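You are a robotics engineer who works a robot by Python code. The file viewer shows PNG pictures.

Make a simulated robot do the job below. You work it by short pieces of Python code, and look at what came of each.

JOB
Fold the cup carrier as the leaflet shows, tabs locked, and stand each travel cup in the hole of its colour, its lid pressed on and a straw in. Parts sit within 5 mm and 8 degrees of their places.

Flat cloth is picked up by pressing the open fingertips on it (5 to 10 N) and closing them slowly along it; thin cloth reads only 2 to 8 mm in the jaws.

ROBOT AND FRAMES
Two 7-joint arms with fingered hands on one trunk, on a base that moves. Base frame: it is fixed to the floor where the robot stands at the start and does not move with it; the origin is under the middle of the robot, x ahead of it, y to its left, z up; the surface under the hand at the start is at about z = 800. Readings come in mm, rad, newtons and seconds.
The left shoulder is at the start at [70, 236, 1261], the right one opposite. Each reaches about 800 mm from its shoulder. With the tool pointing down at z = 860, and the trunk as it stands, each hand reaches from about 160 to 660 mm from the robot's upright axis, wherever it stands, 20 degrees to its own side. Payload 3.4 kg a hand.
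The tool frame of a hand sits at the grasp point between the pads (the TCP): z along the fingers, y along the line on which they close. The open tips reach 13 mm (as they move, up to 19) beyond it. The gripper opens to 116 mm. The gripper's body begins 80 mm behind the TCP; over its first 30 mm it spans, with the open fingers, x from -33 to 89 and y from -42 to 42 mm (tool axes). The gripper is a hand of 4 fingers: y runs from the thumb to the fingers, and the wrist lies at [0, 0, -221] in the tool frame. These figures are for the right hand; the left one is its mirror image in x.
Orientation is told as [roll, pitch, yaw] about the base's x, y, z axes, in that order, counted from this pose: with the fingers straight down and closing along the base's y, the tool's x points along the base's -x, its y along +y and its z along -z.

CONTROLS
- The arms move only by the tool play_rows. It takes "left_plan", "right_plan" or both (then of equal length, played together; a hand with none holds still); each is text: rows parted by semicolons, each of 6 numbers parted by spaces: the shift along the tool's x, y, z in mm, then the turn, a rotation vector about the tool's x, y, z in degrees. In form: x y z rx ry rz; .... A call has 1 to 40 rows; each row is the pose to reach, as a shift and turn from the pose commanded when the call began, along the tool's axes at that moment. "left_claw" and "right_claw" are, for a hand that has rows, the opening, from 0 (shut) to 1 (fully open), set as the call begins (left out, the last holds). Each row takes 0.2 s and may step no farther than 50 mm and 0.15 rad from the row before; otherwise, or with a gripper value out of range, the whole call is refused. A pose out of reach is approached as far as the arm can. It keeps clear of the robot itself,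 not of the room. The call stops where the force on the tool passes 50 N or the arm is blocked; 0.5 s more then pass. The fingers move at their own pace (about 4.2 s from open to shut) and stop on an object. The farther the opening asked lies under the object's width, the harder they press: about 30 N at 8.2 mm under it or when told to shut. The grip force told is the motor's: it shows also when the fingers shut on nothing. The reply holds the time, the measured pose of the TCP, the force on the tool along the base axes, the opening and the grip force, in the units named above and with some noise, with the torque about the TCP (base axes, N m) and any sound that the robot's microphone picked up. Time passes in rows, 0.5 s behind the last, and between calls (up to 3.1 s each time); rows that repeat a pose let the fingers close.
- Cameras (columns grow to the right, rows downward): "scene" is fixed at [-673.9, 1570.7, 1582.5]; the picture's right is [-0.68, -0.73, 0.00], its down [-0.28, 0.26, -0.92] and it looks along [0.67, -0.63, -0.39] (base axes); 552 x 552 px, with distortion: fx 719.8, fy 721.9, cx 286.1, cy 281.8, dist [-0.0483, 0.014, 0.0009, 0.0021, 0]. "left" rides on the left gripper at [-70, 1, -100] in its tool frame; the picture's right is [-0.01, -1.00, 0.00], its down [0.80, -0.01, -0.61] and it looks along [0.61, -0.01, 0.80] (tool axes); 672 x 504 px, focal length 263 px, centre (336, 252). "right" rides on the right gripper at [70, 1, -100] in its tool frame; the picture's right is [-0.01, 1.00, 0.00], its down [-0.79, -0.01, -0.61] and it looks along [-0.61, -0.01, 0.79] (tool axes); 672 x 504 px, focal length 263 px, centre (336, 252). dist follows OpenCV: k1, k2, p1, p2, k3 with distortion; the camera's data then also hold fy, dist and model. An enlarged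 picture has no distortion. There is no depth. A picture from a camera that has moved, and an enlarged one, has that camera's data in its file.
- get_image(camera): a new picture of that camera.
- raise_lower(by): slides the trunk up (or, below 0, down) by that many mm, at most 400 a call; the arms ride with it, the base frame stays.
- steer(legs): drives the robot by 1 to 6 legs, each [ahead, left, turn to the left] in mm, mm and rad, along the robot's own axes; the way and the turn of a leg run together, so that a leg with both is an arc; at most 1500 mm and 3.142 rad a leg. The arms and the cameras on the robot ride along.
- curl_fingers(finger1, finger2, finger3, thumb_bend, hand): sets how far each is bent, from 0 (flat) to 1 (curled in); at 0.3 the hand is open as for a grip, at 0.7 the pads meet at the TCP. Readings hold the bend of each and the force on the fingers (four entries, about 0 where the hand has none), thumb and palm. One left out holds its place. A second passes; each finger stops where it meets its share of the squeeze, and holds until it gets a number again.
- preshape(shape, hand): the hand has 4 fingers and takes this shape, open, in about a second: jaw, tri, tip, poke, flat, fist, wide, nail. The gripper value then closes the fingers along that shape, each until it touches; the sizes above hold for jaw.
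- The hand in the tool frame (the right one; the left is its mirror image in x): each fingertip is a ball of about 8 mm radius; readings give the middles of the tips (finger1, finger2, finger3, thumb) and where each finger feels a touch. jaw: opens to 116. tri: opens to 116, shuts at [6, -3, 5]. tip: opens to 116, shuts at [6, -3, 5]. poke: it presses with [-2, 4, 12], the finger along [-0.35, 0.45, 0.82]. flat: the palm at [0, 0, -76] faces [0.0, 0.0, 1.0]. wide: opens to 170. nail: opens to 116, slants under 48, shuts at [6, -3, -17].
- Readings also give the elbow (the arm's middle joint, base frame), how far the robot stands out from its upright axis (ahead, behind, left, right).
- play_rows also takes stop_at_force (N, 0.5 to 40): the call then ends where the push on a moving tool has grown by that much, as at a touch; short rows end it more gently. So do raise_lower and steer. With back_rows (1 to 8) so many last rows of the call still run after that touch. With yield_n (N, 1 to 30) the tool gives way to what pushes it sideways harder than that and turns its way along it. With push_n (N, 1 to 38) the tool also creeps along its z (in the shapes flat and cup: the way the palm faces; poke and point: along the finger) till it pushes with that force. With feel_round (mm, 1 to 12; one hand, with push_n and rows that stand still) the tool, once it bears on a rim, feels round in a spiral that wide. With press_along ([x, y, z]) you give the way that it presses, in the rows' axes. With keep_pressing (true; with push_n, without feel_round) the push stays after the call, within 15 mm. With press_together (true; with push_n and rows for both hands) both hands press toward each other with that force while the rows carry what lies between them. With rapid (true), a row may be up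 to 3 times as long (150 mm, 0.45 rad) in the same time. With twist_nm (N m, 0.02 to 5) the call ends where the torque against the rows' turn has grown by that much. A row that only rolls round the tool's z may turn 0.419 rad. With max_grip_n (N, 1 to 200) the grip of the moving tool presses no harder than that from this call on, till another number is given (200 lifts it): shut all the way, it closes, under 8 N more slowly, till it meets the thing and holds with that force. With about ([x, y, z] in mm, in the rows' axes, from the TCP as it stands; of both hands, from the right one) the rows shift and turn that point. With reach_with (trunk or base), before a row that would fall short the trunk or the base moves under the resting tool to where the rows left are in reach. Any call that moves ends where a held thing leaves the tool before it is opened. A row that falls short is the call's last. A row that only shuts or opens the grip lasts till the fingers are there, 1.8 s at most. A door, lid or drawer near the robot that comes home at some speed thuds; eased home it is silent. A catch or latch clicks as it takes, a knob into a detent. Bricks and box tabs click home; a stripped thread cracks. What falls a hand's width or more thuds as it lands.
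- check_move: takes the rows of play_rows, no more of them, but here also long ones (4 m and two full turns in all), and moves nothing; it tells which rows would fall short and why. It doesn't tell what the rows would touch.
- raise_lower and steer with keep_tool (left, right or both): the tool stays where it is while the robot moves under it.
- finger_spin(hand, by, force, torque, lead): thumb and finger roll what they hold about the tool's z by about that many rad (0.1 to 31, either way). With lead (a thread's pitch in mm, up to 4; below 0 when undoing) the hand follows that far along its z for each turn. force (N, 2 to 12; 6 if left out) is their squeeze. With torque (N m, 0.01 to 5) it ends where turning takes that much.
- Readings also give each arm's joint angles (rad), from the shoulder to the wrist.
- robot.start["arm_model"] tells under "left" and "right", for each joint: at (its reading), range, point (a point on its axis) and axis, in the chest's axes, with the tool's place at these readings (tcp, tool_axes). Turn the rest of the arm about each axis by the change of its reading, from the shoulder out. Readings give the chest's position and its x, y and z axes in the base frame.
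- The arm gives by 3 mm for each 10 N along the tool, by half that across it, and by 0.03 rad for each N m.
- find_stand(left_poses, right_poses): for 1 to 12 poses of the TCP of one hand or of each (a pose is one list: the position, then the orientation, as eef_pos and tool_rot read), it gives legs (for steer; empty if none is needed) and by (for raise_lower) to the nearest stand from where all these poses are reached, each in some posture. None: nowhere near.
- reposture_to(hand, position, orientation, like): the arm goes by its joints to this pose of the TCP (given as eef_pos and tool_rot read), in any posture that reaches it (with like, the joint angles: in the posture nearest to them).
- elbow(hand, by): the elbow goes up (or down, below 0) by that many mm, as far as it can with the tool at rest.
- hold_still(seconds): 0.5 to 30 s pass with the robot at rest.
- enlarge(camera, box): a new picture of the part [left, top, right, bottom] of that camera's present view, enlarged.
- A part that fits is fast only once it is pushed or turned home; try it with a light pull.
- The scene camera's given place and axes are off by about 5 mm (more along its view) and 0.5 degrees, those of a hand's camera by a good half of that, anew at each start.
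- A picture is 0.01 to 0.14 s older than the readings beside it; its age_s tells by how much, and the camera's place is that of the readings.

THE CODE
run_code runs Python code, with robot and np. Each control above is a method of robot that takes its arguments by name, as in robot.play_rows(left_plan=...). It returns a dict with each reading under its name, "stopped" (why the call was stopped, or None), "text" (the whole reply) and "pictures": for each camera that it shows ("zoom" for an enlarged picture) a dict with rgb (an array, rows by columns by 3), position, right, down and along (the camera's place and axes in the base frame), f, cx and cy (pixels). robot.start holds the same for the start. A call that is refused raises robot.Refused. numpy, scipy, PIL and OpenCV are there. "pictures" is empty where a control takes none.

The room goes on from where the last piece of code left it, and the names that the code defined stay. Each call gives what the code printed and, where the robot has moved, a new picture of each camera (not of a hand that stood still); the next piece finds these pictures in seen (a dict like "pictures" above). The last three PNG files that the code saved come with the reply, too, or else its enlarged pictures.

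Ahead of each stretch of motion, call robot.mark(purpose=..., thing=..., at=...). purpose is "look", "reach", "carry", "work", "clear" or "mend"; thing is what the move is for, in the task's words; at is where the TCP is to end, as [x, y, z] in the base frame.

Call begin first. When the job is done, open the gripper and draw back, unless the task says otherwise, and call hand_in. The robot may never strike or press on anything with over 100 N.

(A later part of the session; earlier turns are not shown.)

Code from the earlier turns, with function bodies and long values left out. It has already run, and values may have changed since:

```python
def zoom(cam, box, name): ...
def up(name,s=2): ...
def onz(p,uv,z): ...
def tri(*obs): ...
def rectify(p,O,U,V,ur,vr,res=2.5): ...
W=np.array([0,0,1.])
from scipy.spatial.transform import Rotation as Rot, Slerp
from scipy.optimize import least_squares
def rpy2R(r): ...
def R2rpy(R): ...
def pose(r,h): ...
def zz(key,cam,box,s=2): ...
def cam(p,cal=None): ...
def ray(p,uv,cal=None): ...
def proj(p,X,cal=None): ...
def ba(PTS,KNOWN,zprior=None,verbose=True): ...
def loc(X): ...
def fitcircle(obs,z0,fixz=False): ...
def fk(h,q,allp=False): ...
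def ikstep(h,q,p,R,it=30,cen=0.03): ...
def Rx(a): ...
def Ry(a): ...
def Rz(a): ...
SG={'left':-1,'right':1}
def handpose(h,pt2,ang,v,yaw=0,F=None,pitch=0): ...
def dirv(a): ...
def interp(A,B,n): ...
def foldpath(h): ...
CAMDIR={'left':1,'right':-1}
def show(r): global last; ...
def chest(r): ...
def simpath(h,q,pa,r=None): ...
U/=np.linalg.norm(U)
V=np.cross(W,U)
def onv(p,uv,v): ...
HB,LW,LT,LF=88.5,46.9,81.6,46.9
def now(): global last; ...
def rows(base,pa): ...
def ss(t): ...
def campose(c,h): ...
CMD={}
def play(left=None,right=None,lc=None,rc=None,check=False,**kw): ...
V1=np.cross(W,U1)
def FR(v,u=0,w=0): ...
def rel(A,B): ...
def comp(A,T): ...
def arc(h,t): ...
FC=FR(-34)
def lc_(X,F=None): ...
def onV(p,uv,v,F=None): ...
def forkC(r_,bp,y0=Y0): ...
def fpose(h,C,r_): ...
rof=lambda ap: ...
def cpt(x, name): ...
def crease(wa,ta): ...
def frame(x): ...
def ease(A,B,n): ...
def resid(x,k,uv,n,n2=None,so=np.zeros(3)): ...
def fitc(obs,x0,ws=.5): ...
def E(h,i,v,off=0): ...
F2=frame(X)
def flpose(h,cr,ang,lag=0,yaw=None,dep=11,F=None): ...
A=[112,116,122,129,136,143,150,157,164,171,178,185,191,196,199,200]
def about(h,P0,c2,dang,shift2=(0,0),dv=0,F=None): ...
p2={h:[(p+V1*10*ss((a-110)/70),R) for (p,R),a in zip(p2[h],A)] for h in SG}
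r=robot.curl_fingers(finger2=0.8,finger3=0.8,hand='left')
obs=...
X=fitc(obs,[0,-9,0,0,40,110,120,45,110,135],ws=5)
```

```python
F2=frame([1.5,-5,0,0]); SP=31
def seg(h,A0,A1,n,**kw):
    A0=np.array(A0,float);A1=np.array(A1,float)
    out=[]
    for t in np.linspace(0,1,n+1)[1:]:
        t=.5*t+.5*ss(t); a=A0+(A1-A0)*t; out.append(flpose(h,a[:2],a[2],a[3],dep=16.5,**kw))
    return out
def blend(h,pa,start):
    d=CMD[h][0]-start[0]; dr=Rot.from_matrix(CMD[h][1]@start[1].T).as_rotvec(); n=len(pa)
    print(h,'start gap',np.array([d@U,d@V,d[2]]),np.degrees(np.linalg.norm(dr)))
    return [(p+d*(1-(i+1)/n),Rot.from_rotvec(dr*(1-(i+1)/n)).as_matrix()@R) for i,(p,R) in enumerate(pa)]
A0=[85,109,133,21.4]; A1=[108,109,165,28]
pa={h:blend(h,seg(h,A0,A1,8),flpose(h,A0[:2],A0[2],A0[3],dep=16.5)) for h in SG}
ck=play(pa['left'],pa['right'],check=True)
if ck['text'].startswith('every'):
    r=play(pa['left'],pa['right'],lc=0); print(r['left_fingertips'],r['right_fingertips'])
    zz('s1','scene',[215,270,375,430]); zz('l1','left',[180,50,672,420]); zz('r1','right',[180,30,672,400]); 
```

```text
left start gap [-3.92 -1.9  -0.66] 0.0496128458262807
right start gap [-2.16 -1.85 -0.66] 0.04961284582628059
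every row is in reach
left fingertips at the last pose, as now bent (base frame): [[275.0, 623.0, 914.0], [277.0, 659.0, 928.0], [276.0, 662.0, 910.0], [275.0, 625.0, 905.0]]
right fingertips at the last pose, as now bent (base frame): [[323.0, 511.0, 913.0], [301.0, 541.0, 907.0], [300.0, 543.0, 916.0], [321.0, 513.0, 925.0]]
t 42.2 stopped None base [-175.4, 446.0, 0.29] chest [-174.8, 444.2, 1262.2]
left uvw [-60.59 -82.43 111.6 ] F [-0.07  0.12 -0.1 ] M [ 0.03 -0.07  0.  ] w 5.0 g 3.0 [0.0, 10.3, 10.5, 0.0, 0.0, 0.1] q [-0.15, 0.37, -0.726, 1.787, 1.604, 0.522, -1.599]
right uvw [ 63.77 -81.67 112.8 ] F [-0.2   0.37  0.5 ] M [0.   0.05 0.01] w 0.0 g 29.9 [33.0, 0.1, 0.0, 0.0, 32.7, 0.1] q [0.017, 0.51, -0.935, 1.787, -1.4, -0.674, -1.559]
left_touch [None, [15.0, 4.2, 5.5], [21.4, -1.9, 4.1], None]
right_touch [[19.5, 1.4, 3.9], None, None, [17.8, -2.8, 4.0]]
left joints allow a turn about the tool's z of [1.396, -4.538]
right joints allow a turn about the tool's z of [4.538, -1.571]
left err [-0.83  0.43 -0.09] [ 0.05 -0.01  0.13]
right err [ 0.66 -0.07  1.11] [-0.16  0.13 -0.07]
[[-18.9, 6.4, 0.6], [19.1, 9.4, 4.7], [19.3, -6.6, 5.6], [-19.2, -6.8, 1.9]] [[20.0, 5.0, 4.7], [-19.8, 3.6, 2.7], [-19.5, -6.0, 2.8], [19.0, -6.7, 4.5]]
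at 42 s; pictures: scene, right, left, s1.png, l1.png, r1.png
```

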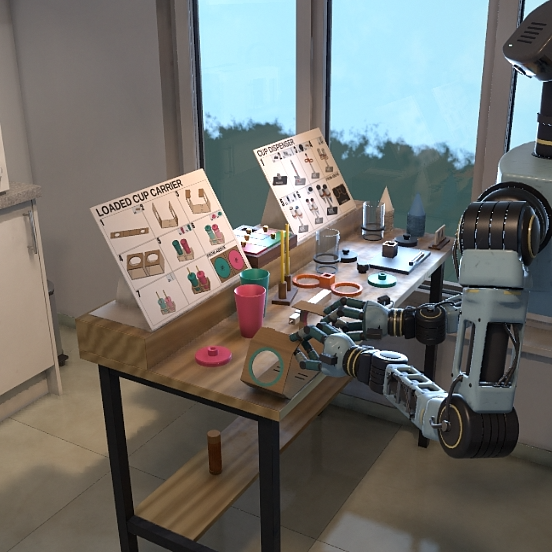

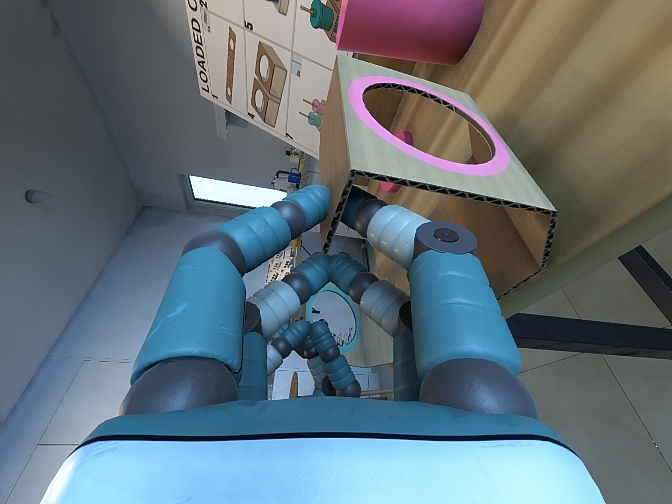

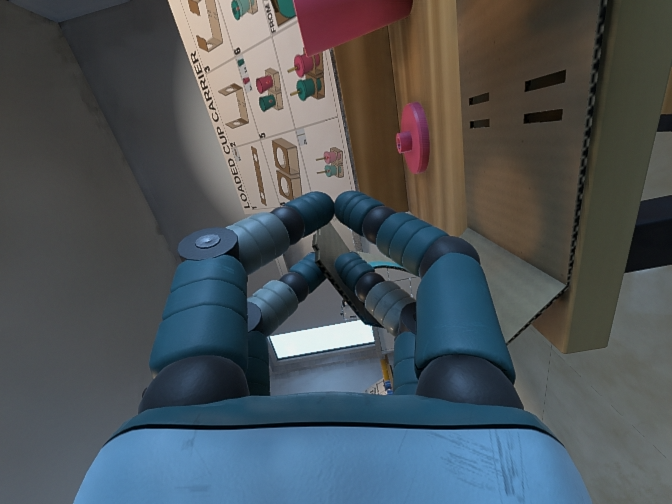

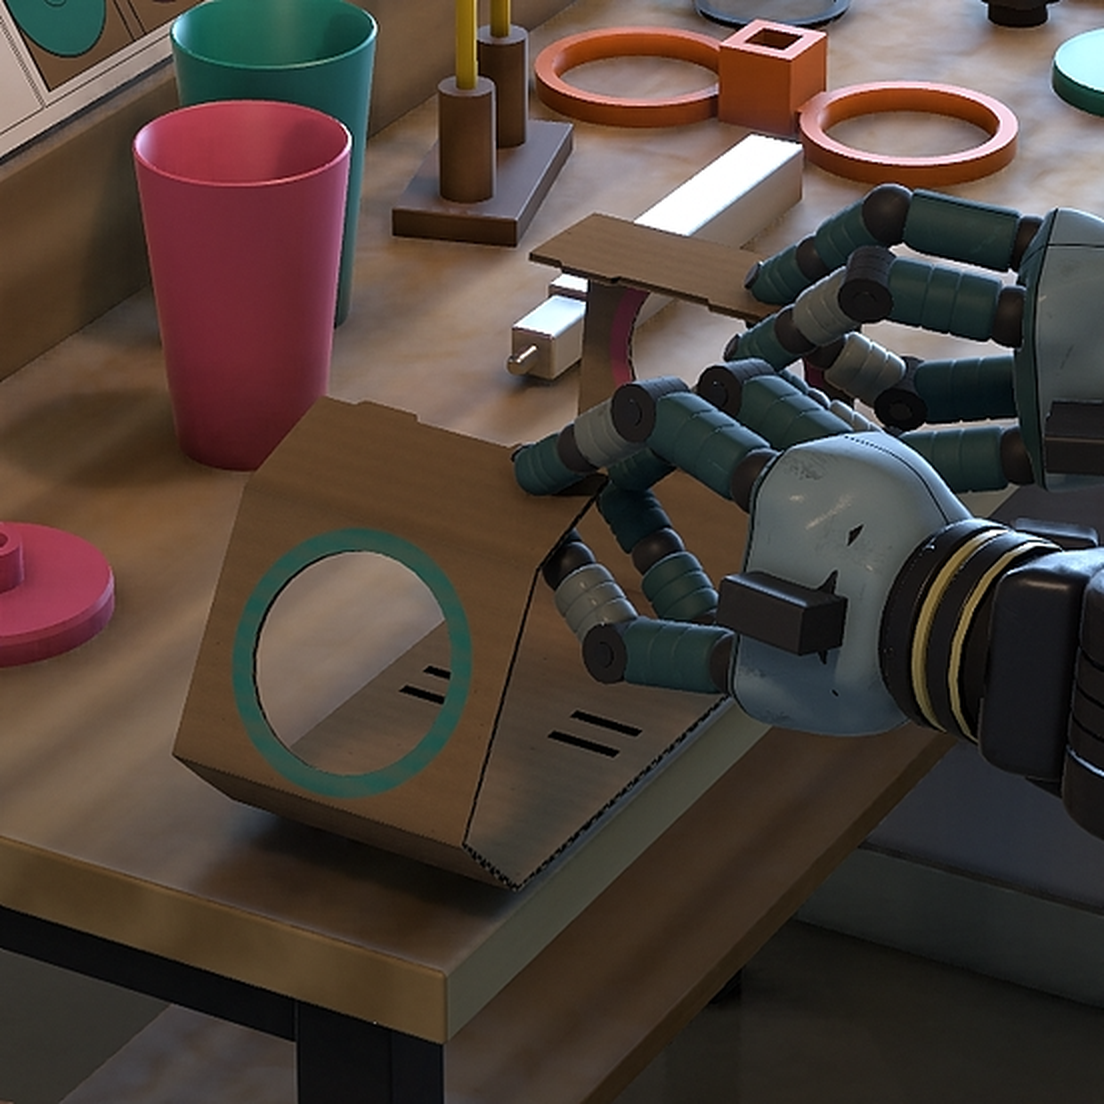

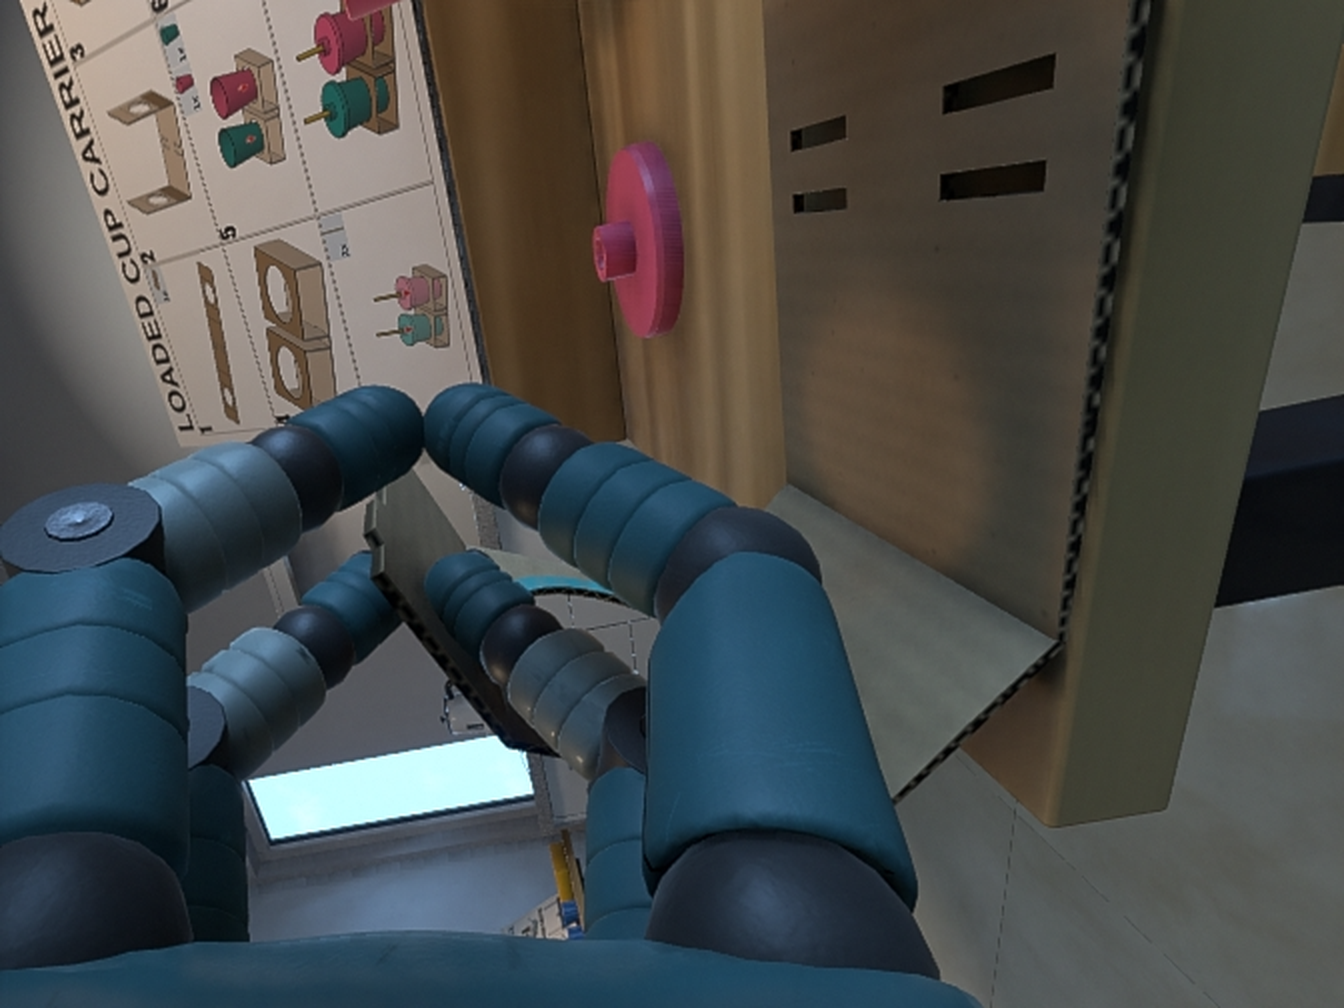

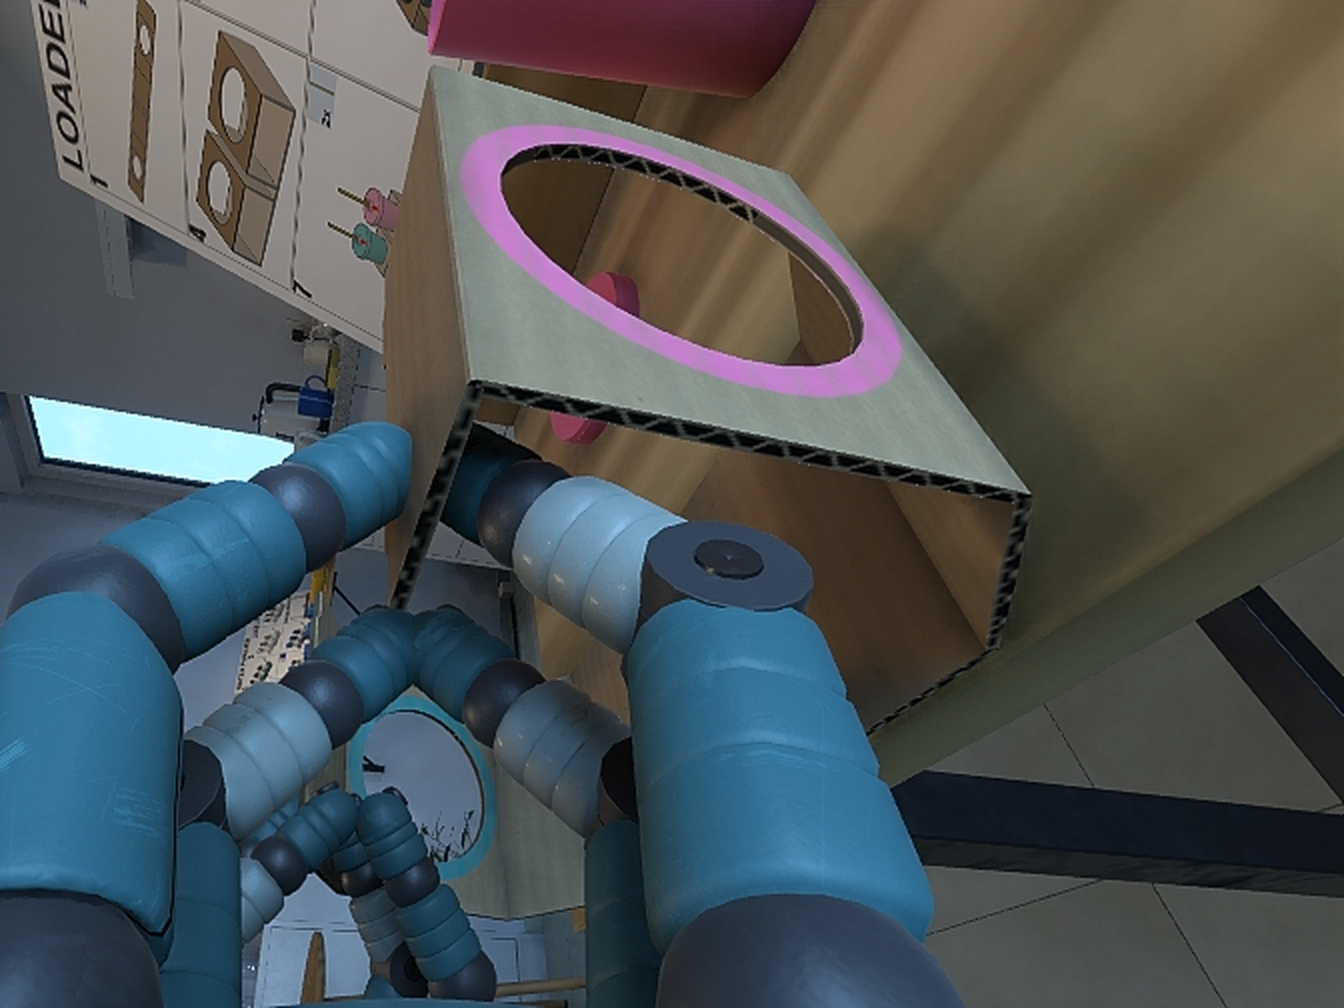

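```python
obs=[('s1',(515,887),('l',0,-50)),('s1',(465,845),('l',1,-50)),('s1',(173,753),('l',1,50,-1.4)),('s1',(530,257),('r',3,50)),('s1',(595,212),('r',2,50,-1.4)),('s1',(324,396),('l',3,50,-1.4)),('s1',(552,735),('b',-6.9,-15)),('s1',(616,754),('b',-6.9,-39)),('s1',(639,733),('b',6.9,-39)),('s1',(402,689),('b',-6.9,39)),('s1',(247,483),('l',2,50,-1.4)),('s1',(541,569),('l',2,-50)),
('l1',(378,574),('l',3,-50)),('l1',(511,743),('l',2,-50)),('l1',(1060,645),('l',0,-50)),('l1',(897,798),*E('l',1,-50)),('l1',(786,483),('l',0,50,1.4)),('l1',(792,141),('b',6.9,39.2)),('l1',(794,203),('b',-6.9,39.2)),('l1',(1055,71),('b',6.9,-39.2)),('l1',(1045,175),('b',-6.9,-39.2)),
('r1',(477,388),('r',2,-50)),('r1',(398,606),*E('r',3,-50)),('r1',(1023,498),('r',1,-50)),('r1',(993,648),('r',0,-50)),('r1',(432,67),('r',2,50,-1.4)),('r1',(790,175),('r',1,50,-1.4)),('r1',(513,919),('l',1,-50))]
X=fitc(obs,[-8,-5,0,0,35,110,150,45,95,175],ws=5)
def inhand():
  for h in SG:
    p,R=CMD[h]; b=p+R@np.array([19*CAMDIR[h]*-SG[h],0,4.5]); q=lc_(b,frame(X)); a=X[4:7] if h=='left' else X[7:10]; c=crease(a[0],a[1]); d=np.array([q[0]*SG[h],q[2]-X[2]])-c
    print(h,'crease',c,'s',d@dirv(a[2]),'n',d@dirv(a[2]+90),'depth',q[1]+50)
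inhand()
```

```text
pose [-17.65  -2.12   2.53  -1.06] L [ 41.26 118.62 160.09] rel [77.36 41.47] R [ 41.48  87.38 180.37] rel [45.9 93. ] so [ 0.03  0.5  -2.26]
sd [0.23 0.35 0.28 0.09 0.39 0.38 0.82 0.49 0.35 0.65]
res [3.06 0.75 2.6  2.95 1.25 3.45 2.48 3.16 2.47 2.97 3.4  3.22 2.92 2.51 1.5  0.11 2.2  3.15 2.93 1.19 0.94 3.11 1.61 2.48 2.57 3.7  2.82 7.67]
left crease [ 84.67 102.56] s 28.82265064046595 n -2.285052540006472 depth 12.059045620781298
right crease [127.37 112.58] s 29.367217474956057 n -2.1349554002288826 depth 14.940437489173448
at 42 s; pictures: none, as the robot has not moved
```

```python
def cpt(x,name):
    h,i,v=name[:3]; off=name[3] if len(name)>3 else 0
    if h=='b': q=np.array([i,v,1.4+off])
    else:
        s=-1 if h=='l' else 1; a=x[4:7] if h=='l' else x[7:10]
        p=np.array([HB,0.]); L=[LW,LT,LF-2.8]
        for j in range(min(i,3)): p=p+L[j]*dirv(a[j])
        if i==4: p=p+2.8*dirv(a[2])
        if off: p=p+off*dirv(a[min(max(i-1,0),2)]+90)
        q=np.array([s*p[0],v,p[1]])
    q=Rz(x[3])@Ry(x[10])@Rx(x[11])@q+x[:3]
    return FC[0]+q[0]*FC[1]+q[1]*FC[2]+q[2]*W
def fitc(obs,x0,ws=.5):
    x0=np.r_[np.array(x0,float)[:10],0,0,0,0,0]
    def f(x):
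        r=list((x-x0)[:10]*.01)+[x[2]/ws,x[10]/ws*1.5,x[11]/ws]+list(x[12:]/3)
        for ob in obs: r+=list(resid(x,*ob,so=x[12:]))
        return r
    s=least_squares(f,x0); x=s.x; sd=np.sqrt(np.diag(np.linalg.inv(s.jac.T@s.jac)))*.6
    print('pose',x[:4],'tilt',x[10:12],'L',x[4:7],'rel',np.diff(x[4:7]),'R',x[7:10],'rel',np.diff(x[7:10]),'so',x[12:]);print('sd',sd[:12])
    print('res',np.array([np.linalg.norm(resid(x,*ob,so=x[12:])) for ob in obs]))
    return x[:12]
def inhand():
  for h in SG:
    p,R=CMD[h]; b=lc_(p+R@np.array([19*CAMDIR[h]*-SG[h],0,4.5]),F2); c=lc_(cpt(X,(h[0],2,-50)),F2); e=lc_(cpt(X,(h[0],3,-50)),F2); k=lc_(cpt(X,(h[0],1,-50)),F2)
    t=lambda q:np.array([q[0]*SG[h],q[2]]); a=np.degrees(np.arctan2(*(t(e)-t(c))[::-1]))%360; d=t(b)-t(c)
    print(h,'knee',t(k),'crease',t(c),'flap',round(a,1),'s',d@dirv(a),'n',d@dirv(a+90),'depth',b[1]-c[1])
X=fitc(obs,X,ws=10); inhand()
```

```text
pose [-17.48  -0.39   2.66  -0.67] tilt [-0.63  2.89] L [ 44.87 117.11 162.36] rel [72.25 45.24] R [ 39.46  87.56 177.9 ] rel [48.1  90.34] so [-1.89  0.98 -0.57]
sd [0.23 0.36 0.29 0.1  0.66 0.41 0.83 0.85 0.35 0.7  0.21 0.14]
res [1.57 1.07 0.74 0.57 0.34 2.66 0.95 0.52 0.64 1.98 0.61 2.57 1.99 0.63 1.24 0.29 1.07 0.5  0.56 1.47 1.56 0.21 0.05 1.01 1.51 0.95 0.39 5.42]
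left knee [141.64  31.85] crease [105.29 104.8 ] flap 161.7 s 29.58401773377702 n -3.149099189505079 depth 15.679548385548344
right knee [104.82  31.27] crease [107.36 112.73] flap 178.5 s 29.274377782609232 n -3.575425049229565 depth 18.43165753282372
at 42 s; pictures: none, as the robot has not moved
```

```python
CRS={'left':(105.3,104.8),'right':(107.4,112.7)}
def rolls(h,d,n,c=None,shift=(0,0),dv=0):
    return [about(h,CMD[h],c or CRS[h],d*t,np.array(shift)*t,dv*t) for t in [.6*t+.4*ss(t) for t in np.linspace(0,1,n+1)[1:]]]
pl=rolls('left',58,9); pr=rolls('right',13,9)
ck=play(pl,pr,check=True)
if ck['text'].startswith('every'):
    r=play(pl,pr); print(r['left_fingertips'],r['right_fingertips'])
    zz('s1','scene',[215,270,375,430]); zz('l1','left',[180,50,672,420]); zz('r1','right',[180,30,672,400]); 
```

```text
every row is in reach
left fingertips at the last pose, as now bent (base frame): [[269.0, 641.0, 858.0], [278.0, 655.0, 892.0], [274.0, 670.0, 886.0], [266.0, 656.0, 852.0]]
right fingertips at the last pose, as now bent (base frame): [[323.0, 510.0, 907.0], [302.0, 538.0, 893.0], [301.0, 542.0, 901.0], [320.0, 514.0, 918.0]]
t 44.9 stopped None base [-175.4, 446.0, 0.29] chest [-174.8, 444.2, 1262.2]
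left uvw [-73.54 -82.13  70.  ] F [0.62 0.34 0.  ] M [ 0.01 -0.07  0.02] w 5.4 g 15.6 [0.0, 25.4, 26.3, 0.0, 0.1, 0.0] q [-0.099, 0.332, -0.796, 1.749, 1.951, 0.735, -2.876]
right uvw [ 64.13 -81.16 102.7 ] F [-0.48  0.14 -0.1 ] M [-0.01  0.09 -0.02] w 0.0 g 30.0 [32.2, 0.1, 0.0, 0.1, 32.2, 0.0] q [0.028, 0.503, -0.946, 1.787, -1.297, -0.689, -1.864]
left_touch [None, [17.3, 2.9, 5.1], [19.6, -1.3, 5.0], None]
right_touch [[20.1, 1.9, 4.4], None, None, [18.0, -2.5, 3.7]]
left joints allow a turn about the tool's z of [1.047, -3.142]
right joints allow a turn about the tool's z of [4.887, -1.222]
left err [-0.27  0.86 -0.54] [-0.03  0.    0.05]
right err [-0.05  0.44  1.37] [0.12 0.11 0.23]
[[-18.5, 5.0, -0.7], [18.7, 6.6, 4.0], [19.4, -6.2, 4.5], [-19.4, -5.1, 0.6]] [[20.0, 5.0, 4.7], [-19.8, 3.6, 2.7], [-19.5, -6.0, 2.8], [19.0, -6.7, 4.5]]
at 45 s; pictures: scene, right, left, s1.png, l1.png, r1.png
```

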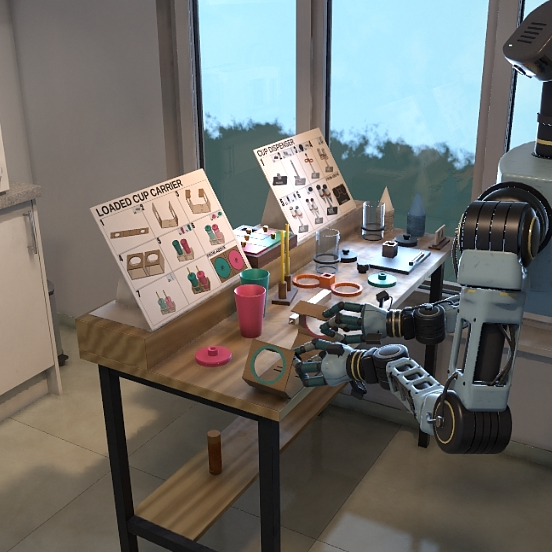

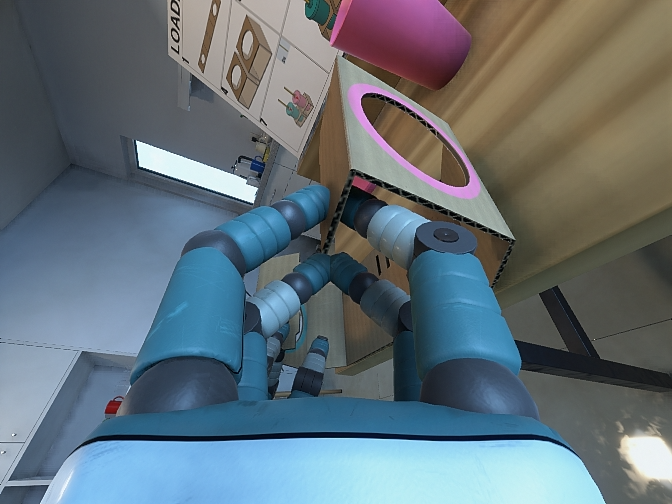

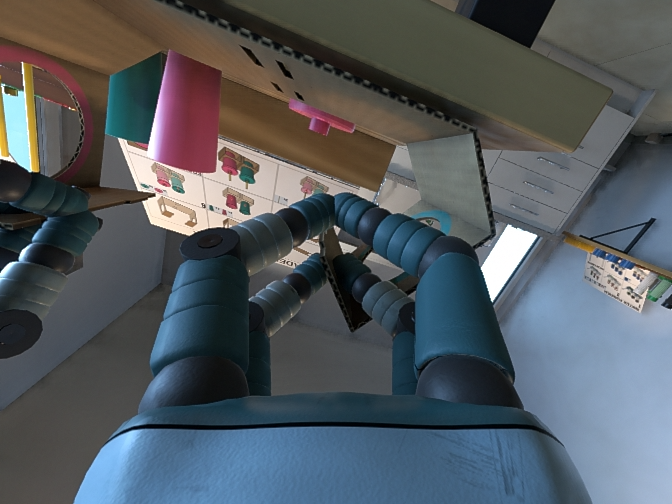

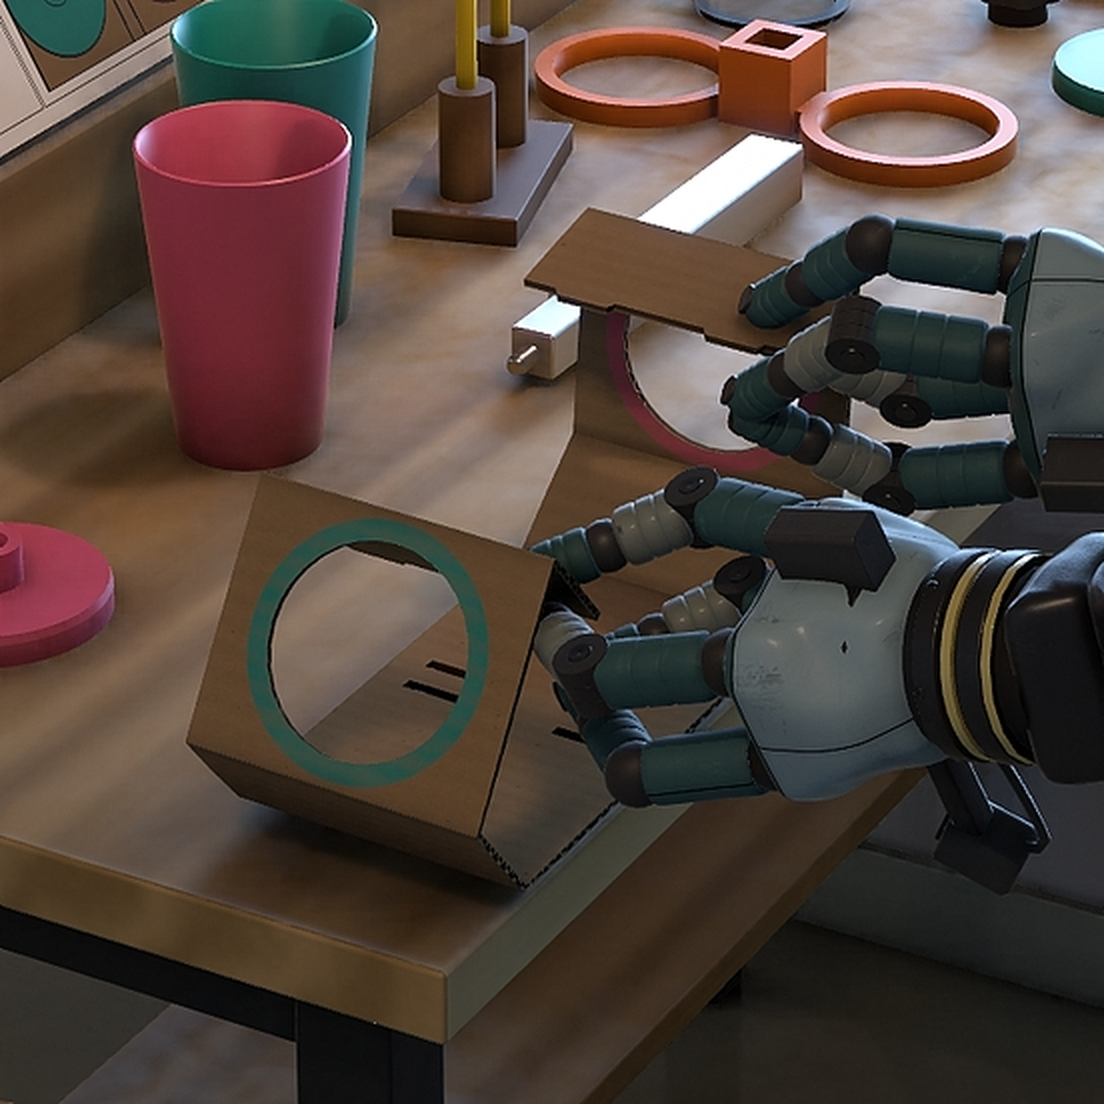

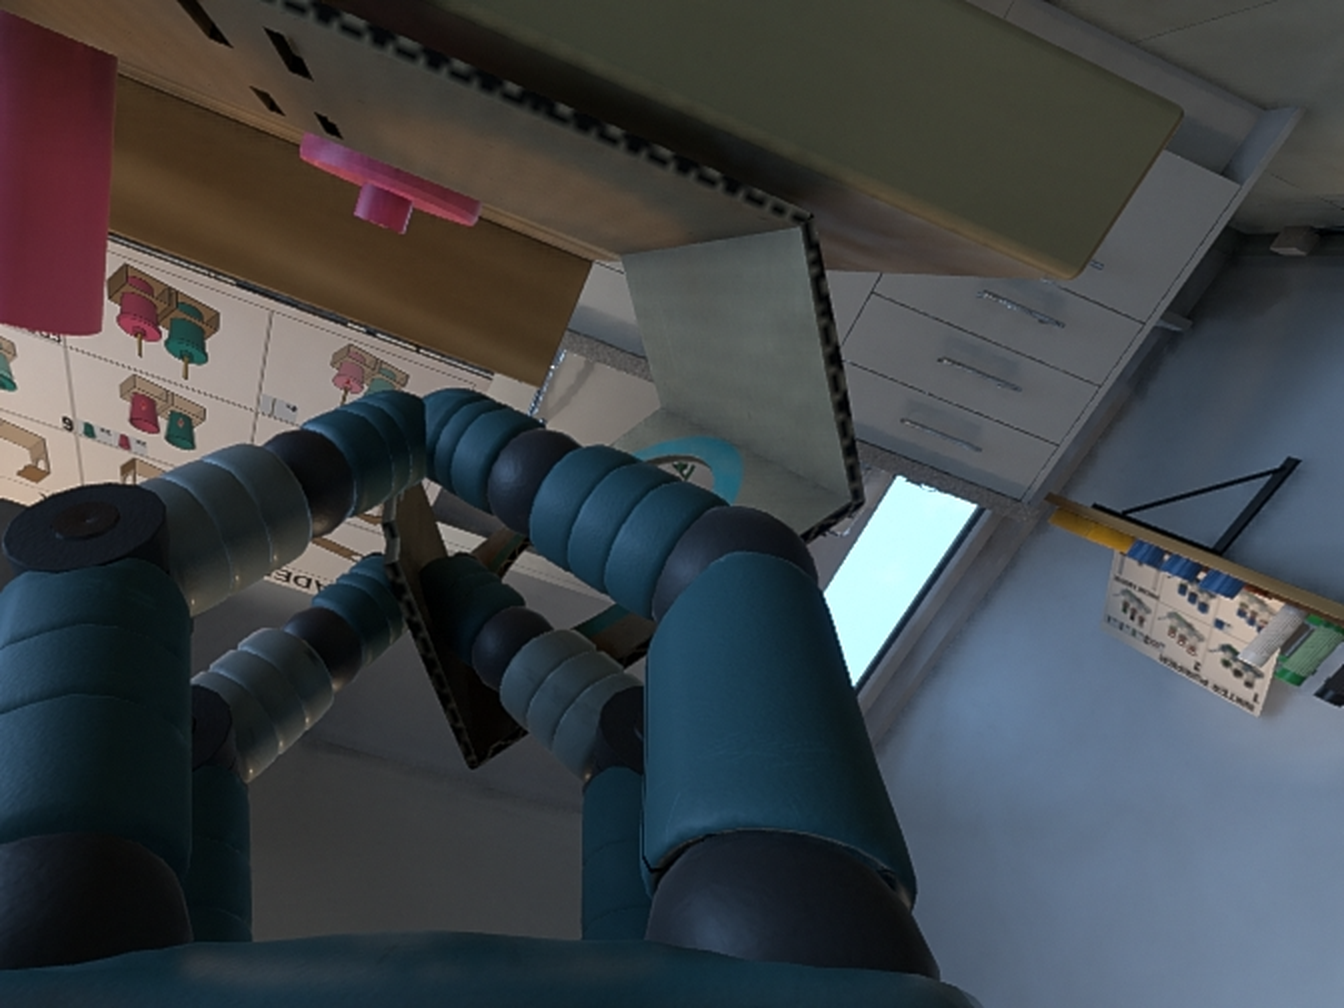

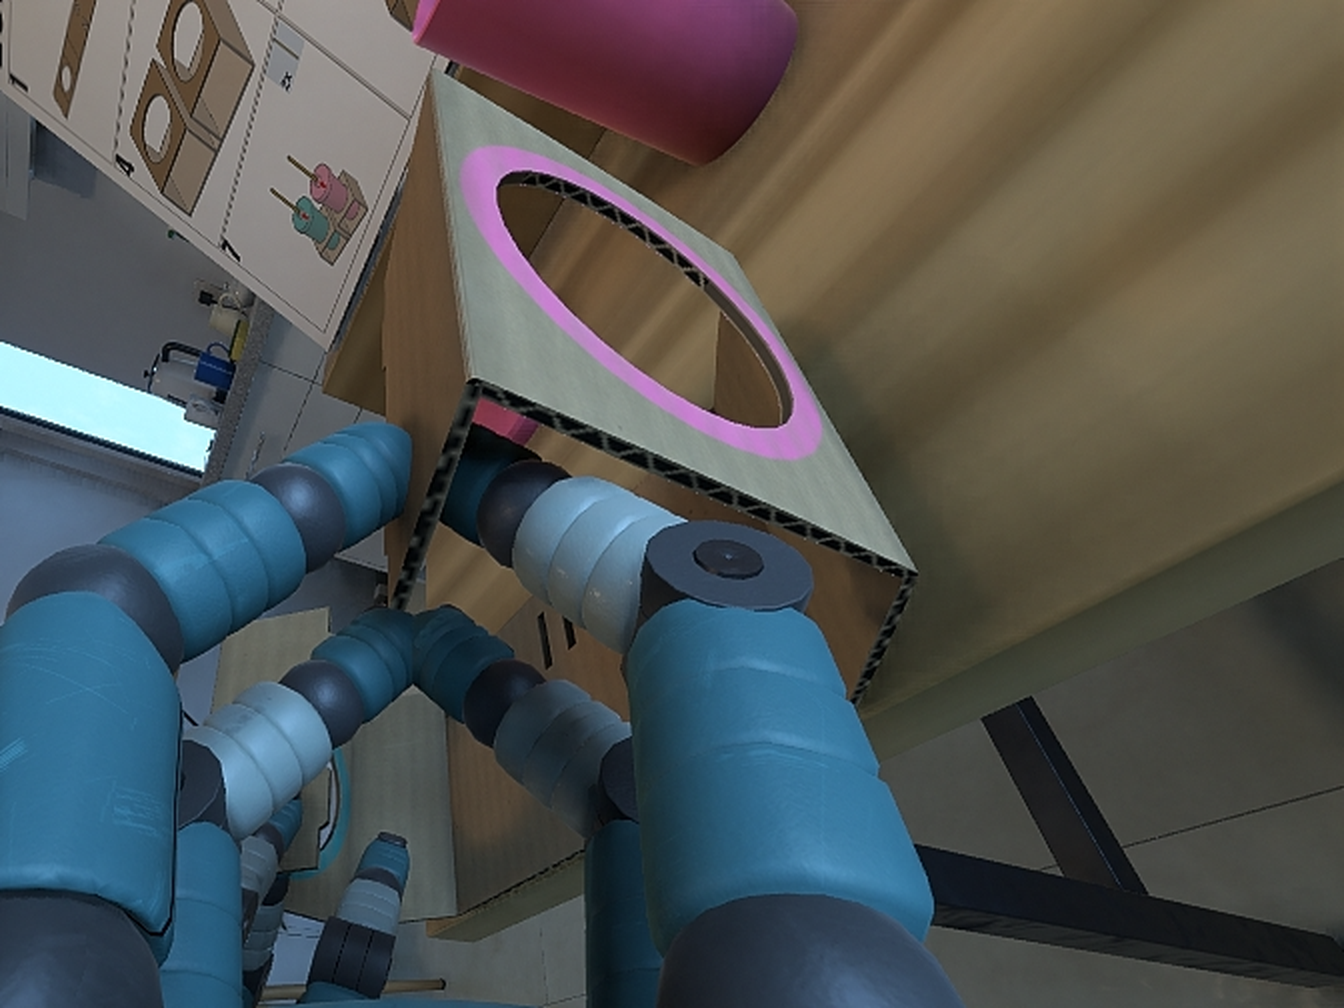

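```python
obs=[('s1',(524,885),('l',0,-50)),('s1',(481,838),('l',1,-50)),('s1',(187,742),('l',1,50,-1.4)),('s1',(525,282),('r',3,50)),('s1',(588,208),('r',2,50,-1.4)),('s1',(556,731),('b',-6.9,-15)),('s1',(406,684),('b',-6.9,39)),('s1',(261,473),('l',2,50,-1.4)),('s1',(555,562),('l',2,-50)),('s1',(574,431),('r',1,50,1.4)),
('l1',(391,561),('l',3,-50)),('l1',(475,762),('l',2,-50)),('l1',(806,220),('l',0,-50)),('l1',(857,503),('l',1,-50)),('l1',(620,256),('l',0,50,1.4)),('l1',(662,407),('l',1,50,1.4)),('l1',(271,31),('b',-6.9,-39.2)),('l1',(337,137),('b',-6.9,39.2)),
('r1',(477,387),('r',2,-50)),('r1',(398,606),*E('r',3,-50)),('r1',(910,576),('r',1,-50)),('r1',(858,700),*E('r',1,-50)),('r1',(432,68),('r',2,50,-1.4)),('r1',(735,256),('r',1,50,-1.4)),('r1',(457,914),('l',0,-50))]
X=fitc(obs,X+np.array([0,0,0,0,0,0,60,0,0,13,0,0]),ws=10); inhand()
def relang(k,h,names_uv):
    # angles from one hand picture alone: near-edge points cut with the carrier's near plane
    n=cpt(X,('b',0,0))-cpt(X,('b',0,-1)); A=cpt(X,('b',0,-50)); Q=[]
    for uv in names_uv:
        o,d=ray(k,uv); q=lc_(o+d*((A-o)@n)/(d@n),F2); Q.append([q[0]*SG[h],q[2]])
    Q=np.array(Q); D=np.diff(Q,axis=0); a=np.degrees(np.arctan2(D[:,1],D[:,0]))%360
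    print(h,'pts',Q.round(1).tolist(),'len',np.linalg.norm(D,axis=1),'ang',a,'rel',np.diff(a))
relang('r1','right',[(858,700),(910,576),(477,387),(398,606)]);relang('l1','left',[(806,220),(857,503),(475,762),(391,561)])
```

```text
pose [-18.67  -3.43   5.4    0.24] tilt [0.23 2.64] L [ 47.81 121.23 229.99] rel [ 73.42 108.76] R [ 39.86  88.33 192.13] rel [ 48.47 103.79] so [-0.62 -2.11 -1.55]
sd [0.25 0.38 0.27 0.1  0.6  0.41 0.96 0.9  0.36 0.74 0.21 0.15]
res [0.6  1.57 1.05 0.96 1.58 0.74 0.63 0.64 0.99 0.55 0.01 0.83 1.01 1.61 1.35 1.28 1.48 1.64 0.95 0.83 0.49 1.55 0.69 0.71 0.87]
left knee [139.82  38.29] crease [ 97.22 107.82] flap 230.2 s 25.679258878820686 n -0.3170515382754194 depth 19.52559159535315
right knee [104.65  32.63] crease [107.37 114.1 ] flap 191.9 s 29.554818258284477 n -2.4088955304512742 depth 18.994212732584593
right pts [[72.1, 3.1], [104.3, 31.7], [107.4, 113.1], [65.1, 104.3]] len [43.1  81.44 43.21] ang [ 41.63  87.82 191.71] rel [ 46.19 103.9 ]
left pts [[108.7, 4.4], [138.1, 39.0], [96.7, 107.0], [69.0, 74.0]] len [45.34 79.59 43.06] ang [ 49.64 121.34 230.02] rel [ 71.71 108.67]
at 45 s; pictures: none, as the robot has not moved
```

```python
CRS={'left':(97,107.4),'right':(107.4,113.6)}
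def pinchpt(h,P0):
    q=lc_(P0[0]+P0[1]@np.array([19*CAMDIR[h]*-SG[h],0,4.5]),F2); return (q[0]*SG[h],q[2])
def rolls2(h,dflap,dlag,n,shift=(0,0),dv=0):
    out=[]
    for t in [.6*t+.4*ss(t) for t in np.linspace(0,1,n+1)[1:]]:
        P1=about(h,CMD[h],pinchpt(h,CMD[h]),dlag*t); out.append(about(h,P1,CRS[h],dflap*t,np.array(shift)*t,dv*t))
    return out
BENT=dict(CMD)
r=play(rolls2('left',-16,-19,6,(0,-4)),rolls2('right',-16,-14,6,(0,-4)))
zz('s1','scene',[215,270,375,430]); zz('l1','left',[180,50,672,420]); zz('r1','right',[180,30,672,400]); 
```

```text
t 46.8 stopped None base [-175.4, 446.0, 0.29] chest [-175.0, 444.1, 1262.3]
left uvw [-59.99 -82.18  78.9 ] F [-0.02  0.63  0.4 ] M [-0.02 -0.   -0.02] w 5.7 g 21.9 [0.0, 21.3, 20.6, 0.0, 0.1, 0.0] q [-0.134, 0.333, -0.744, 1.721, 1.728, 0.557, -2.093]
right uvw [ 62.15 -82.55 114.5 ] F [-0.1 -0.7  1.5] M [-0.04 -0.05 -0.02] w 0.0 g 30.5 [30.0, 0.0, 0.0, 0.0, 30.5, 0.0] q [0.028, 0.499, -0.951, 1.735, -1.566, -0.698, -1.122]
left_touch [None, [18.5, 2.8, 4.0], [19.0, -0.1, 3.8], None]
right_touch [[19.1, 1.3, 5.2], None, None, [17.7, -1.7, 3.6]]
left joints allow a turn about the tool's z of [1.047, -5.061]
right joints allow a turn about the tool's z of [4.014, -1.92]
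left err [0.33 0.67 0.93] [ 0.02 -0.11  0.02]
right err [-0.58 -0.94  0.19] [-0.18  0.04  0.25]
at 47 s; pictures: scene, right, left, s1.png, l1.png, r1.png
```

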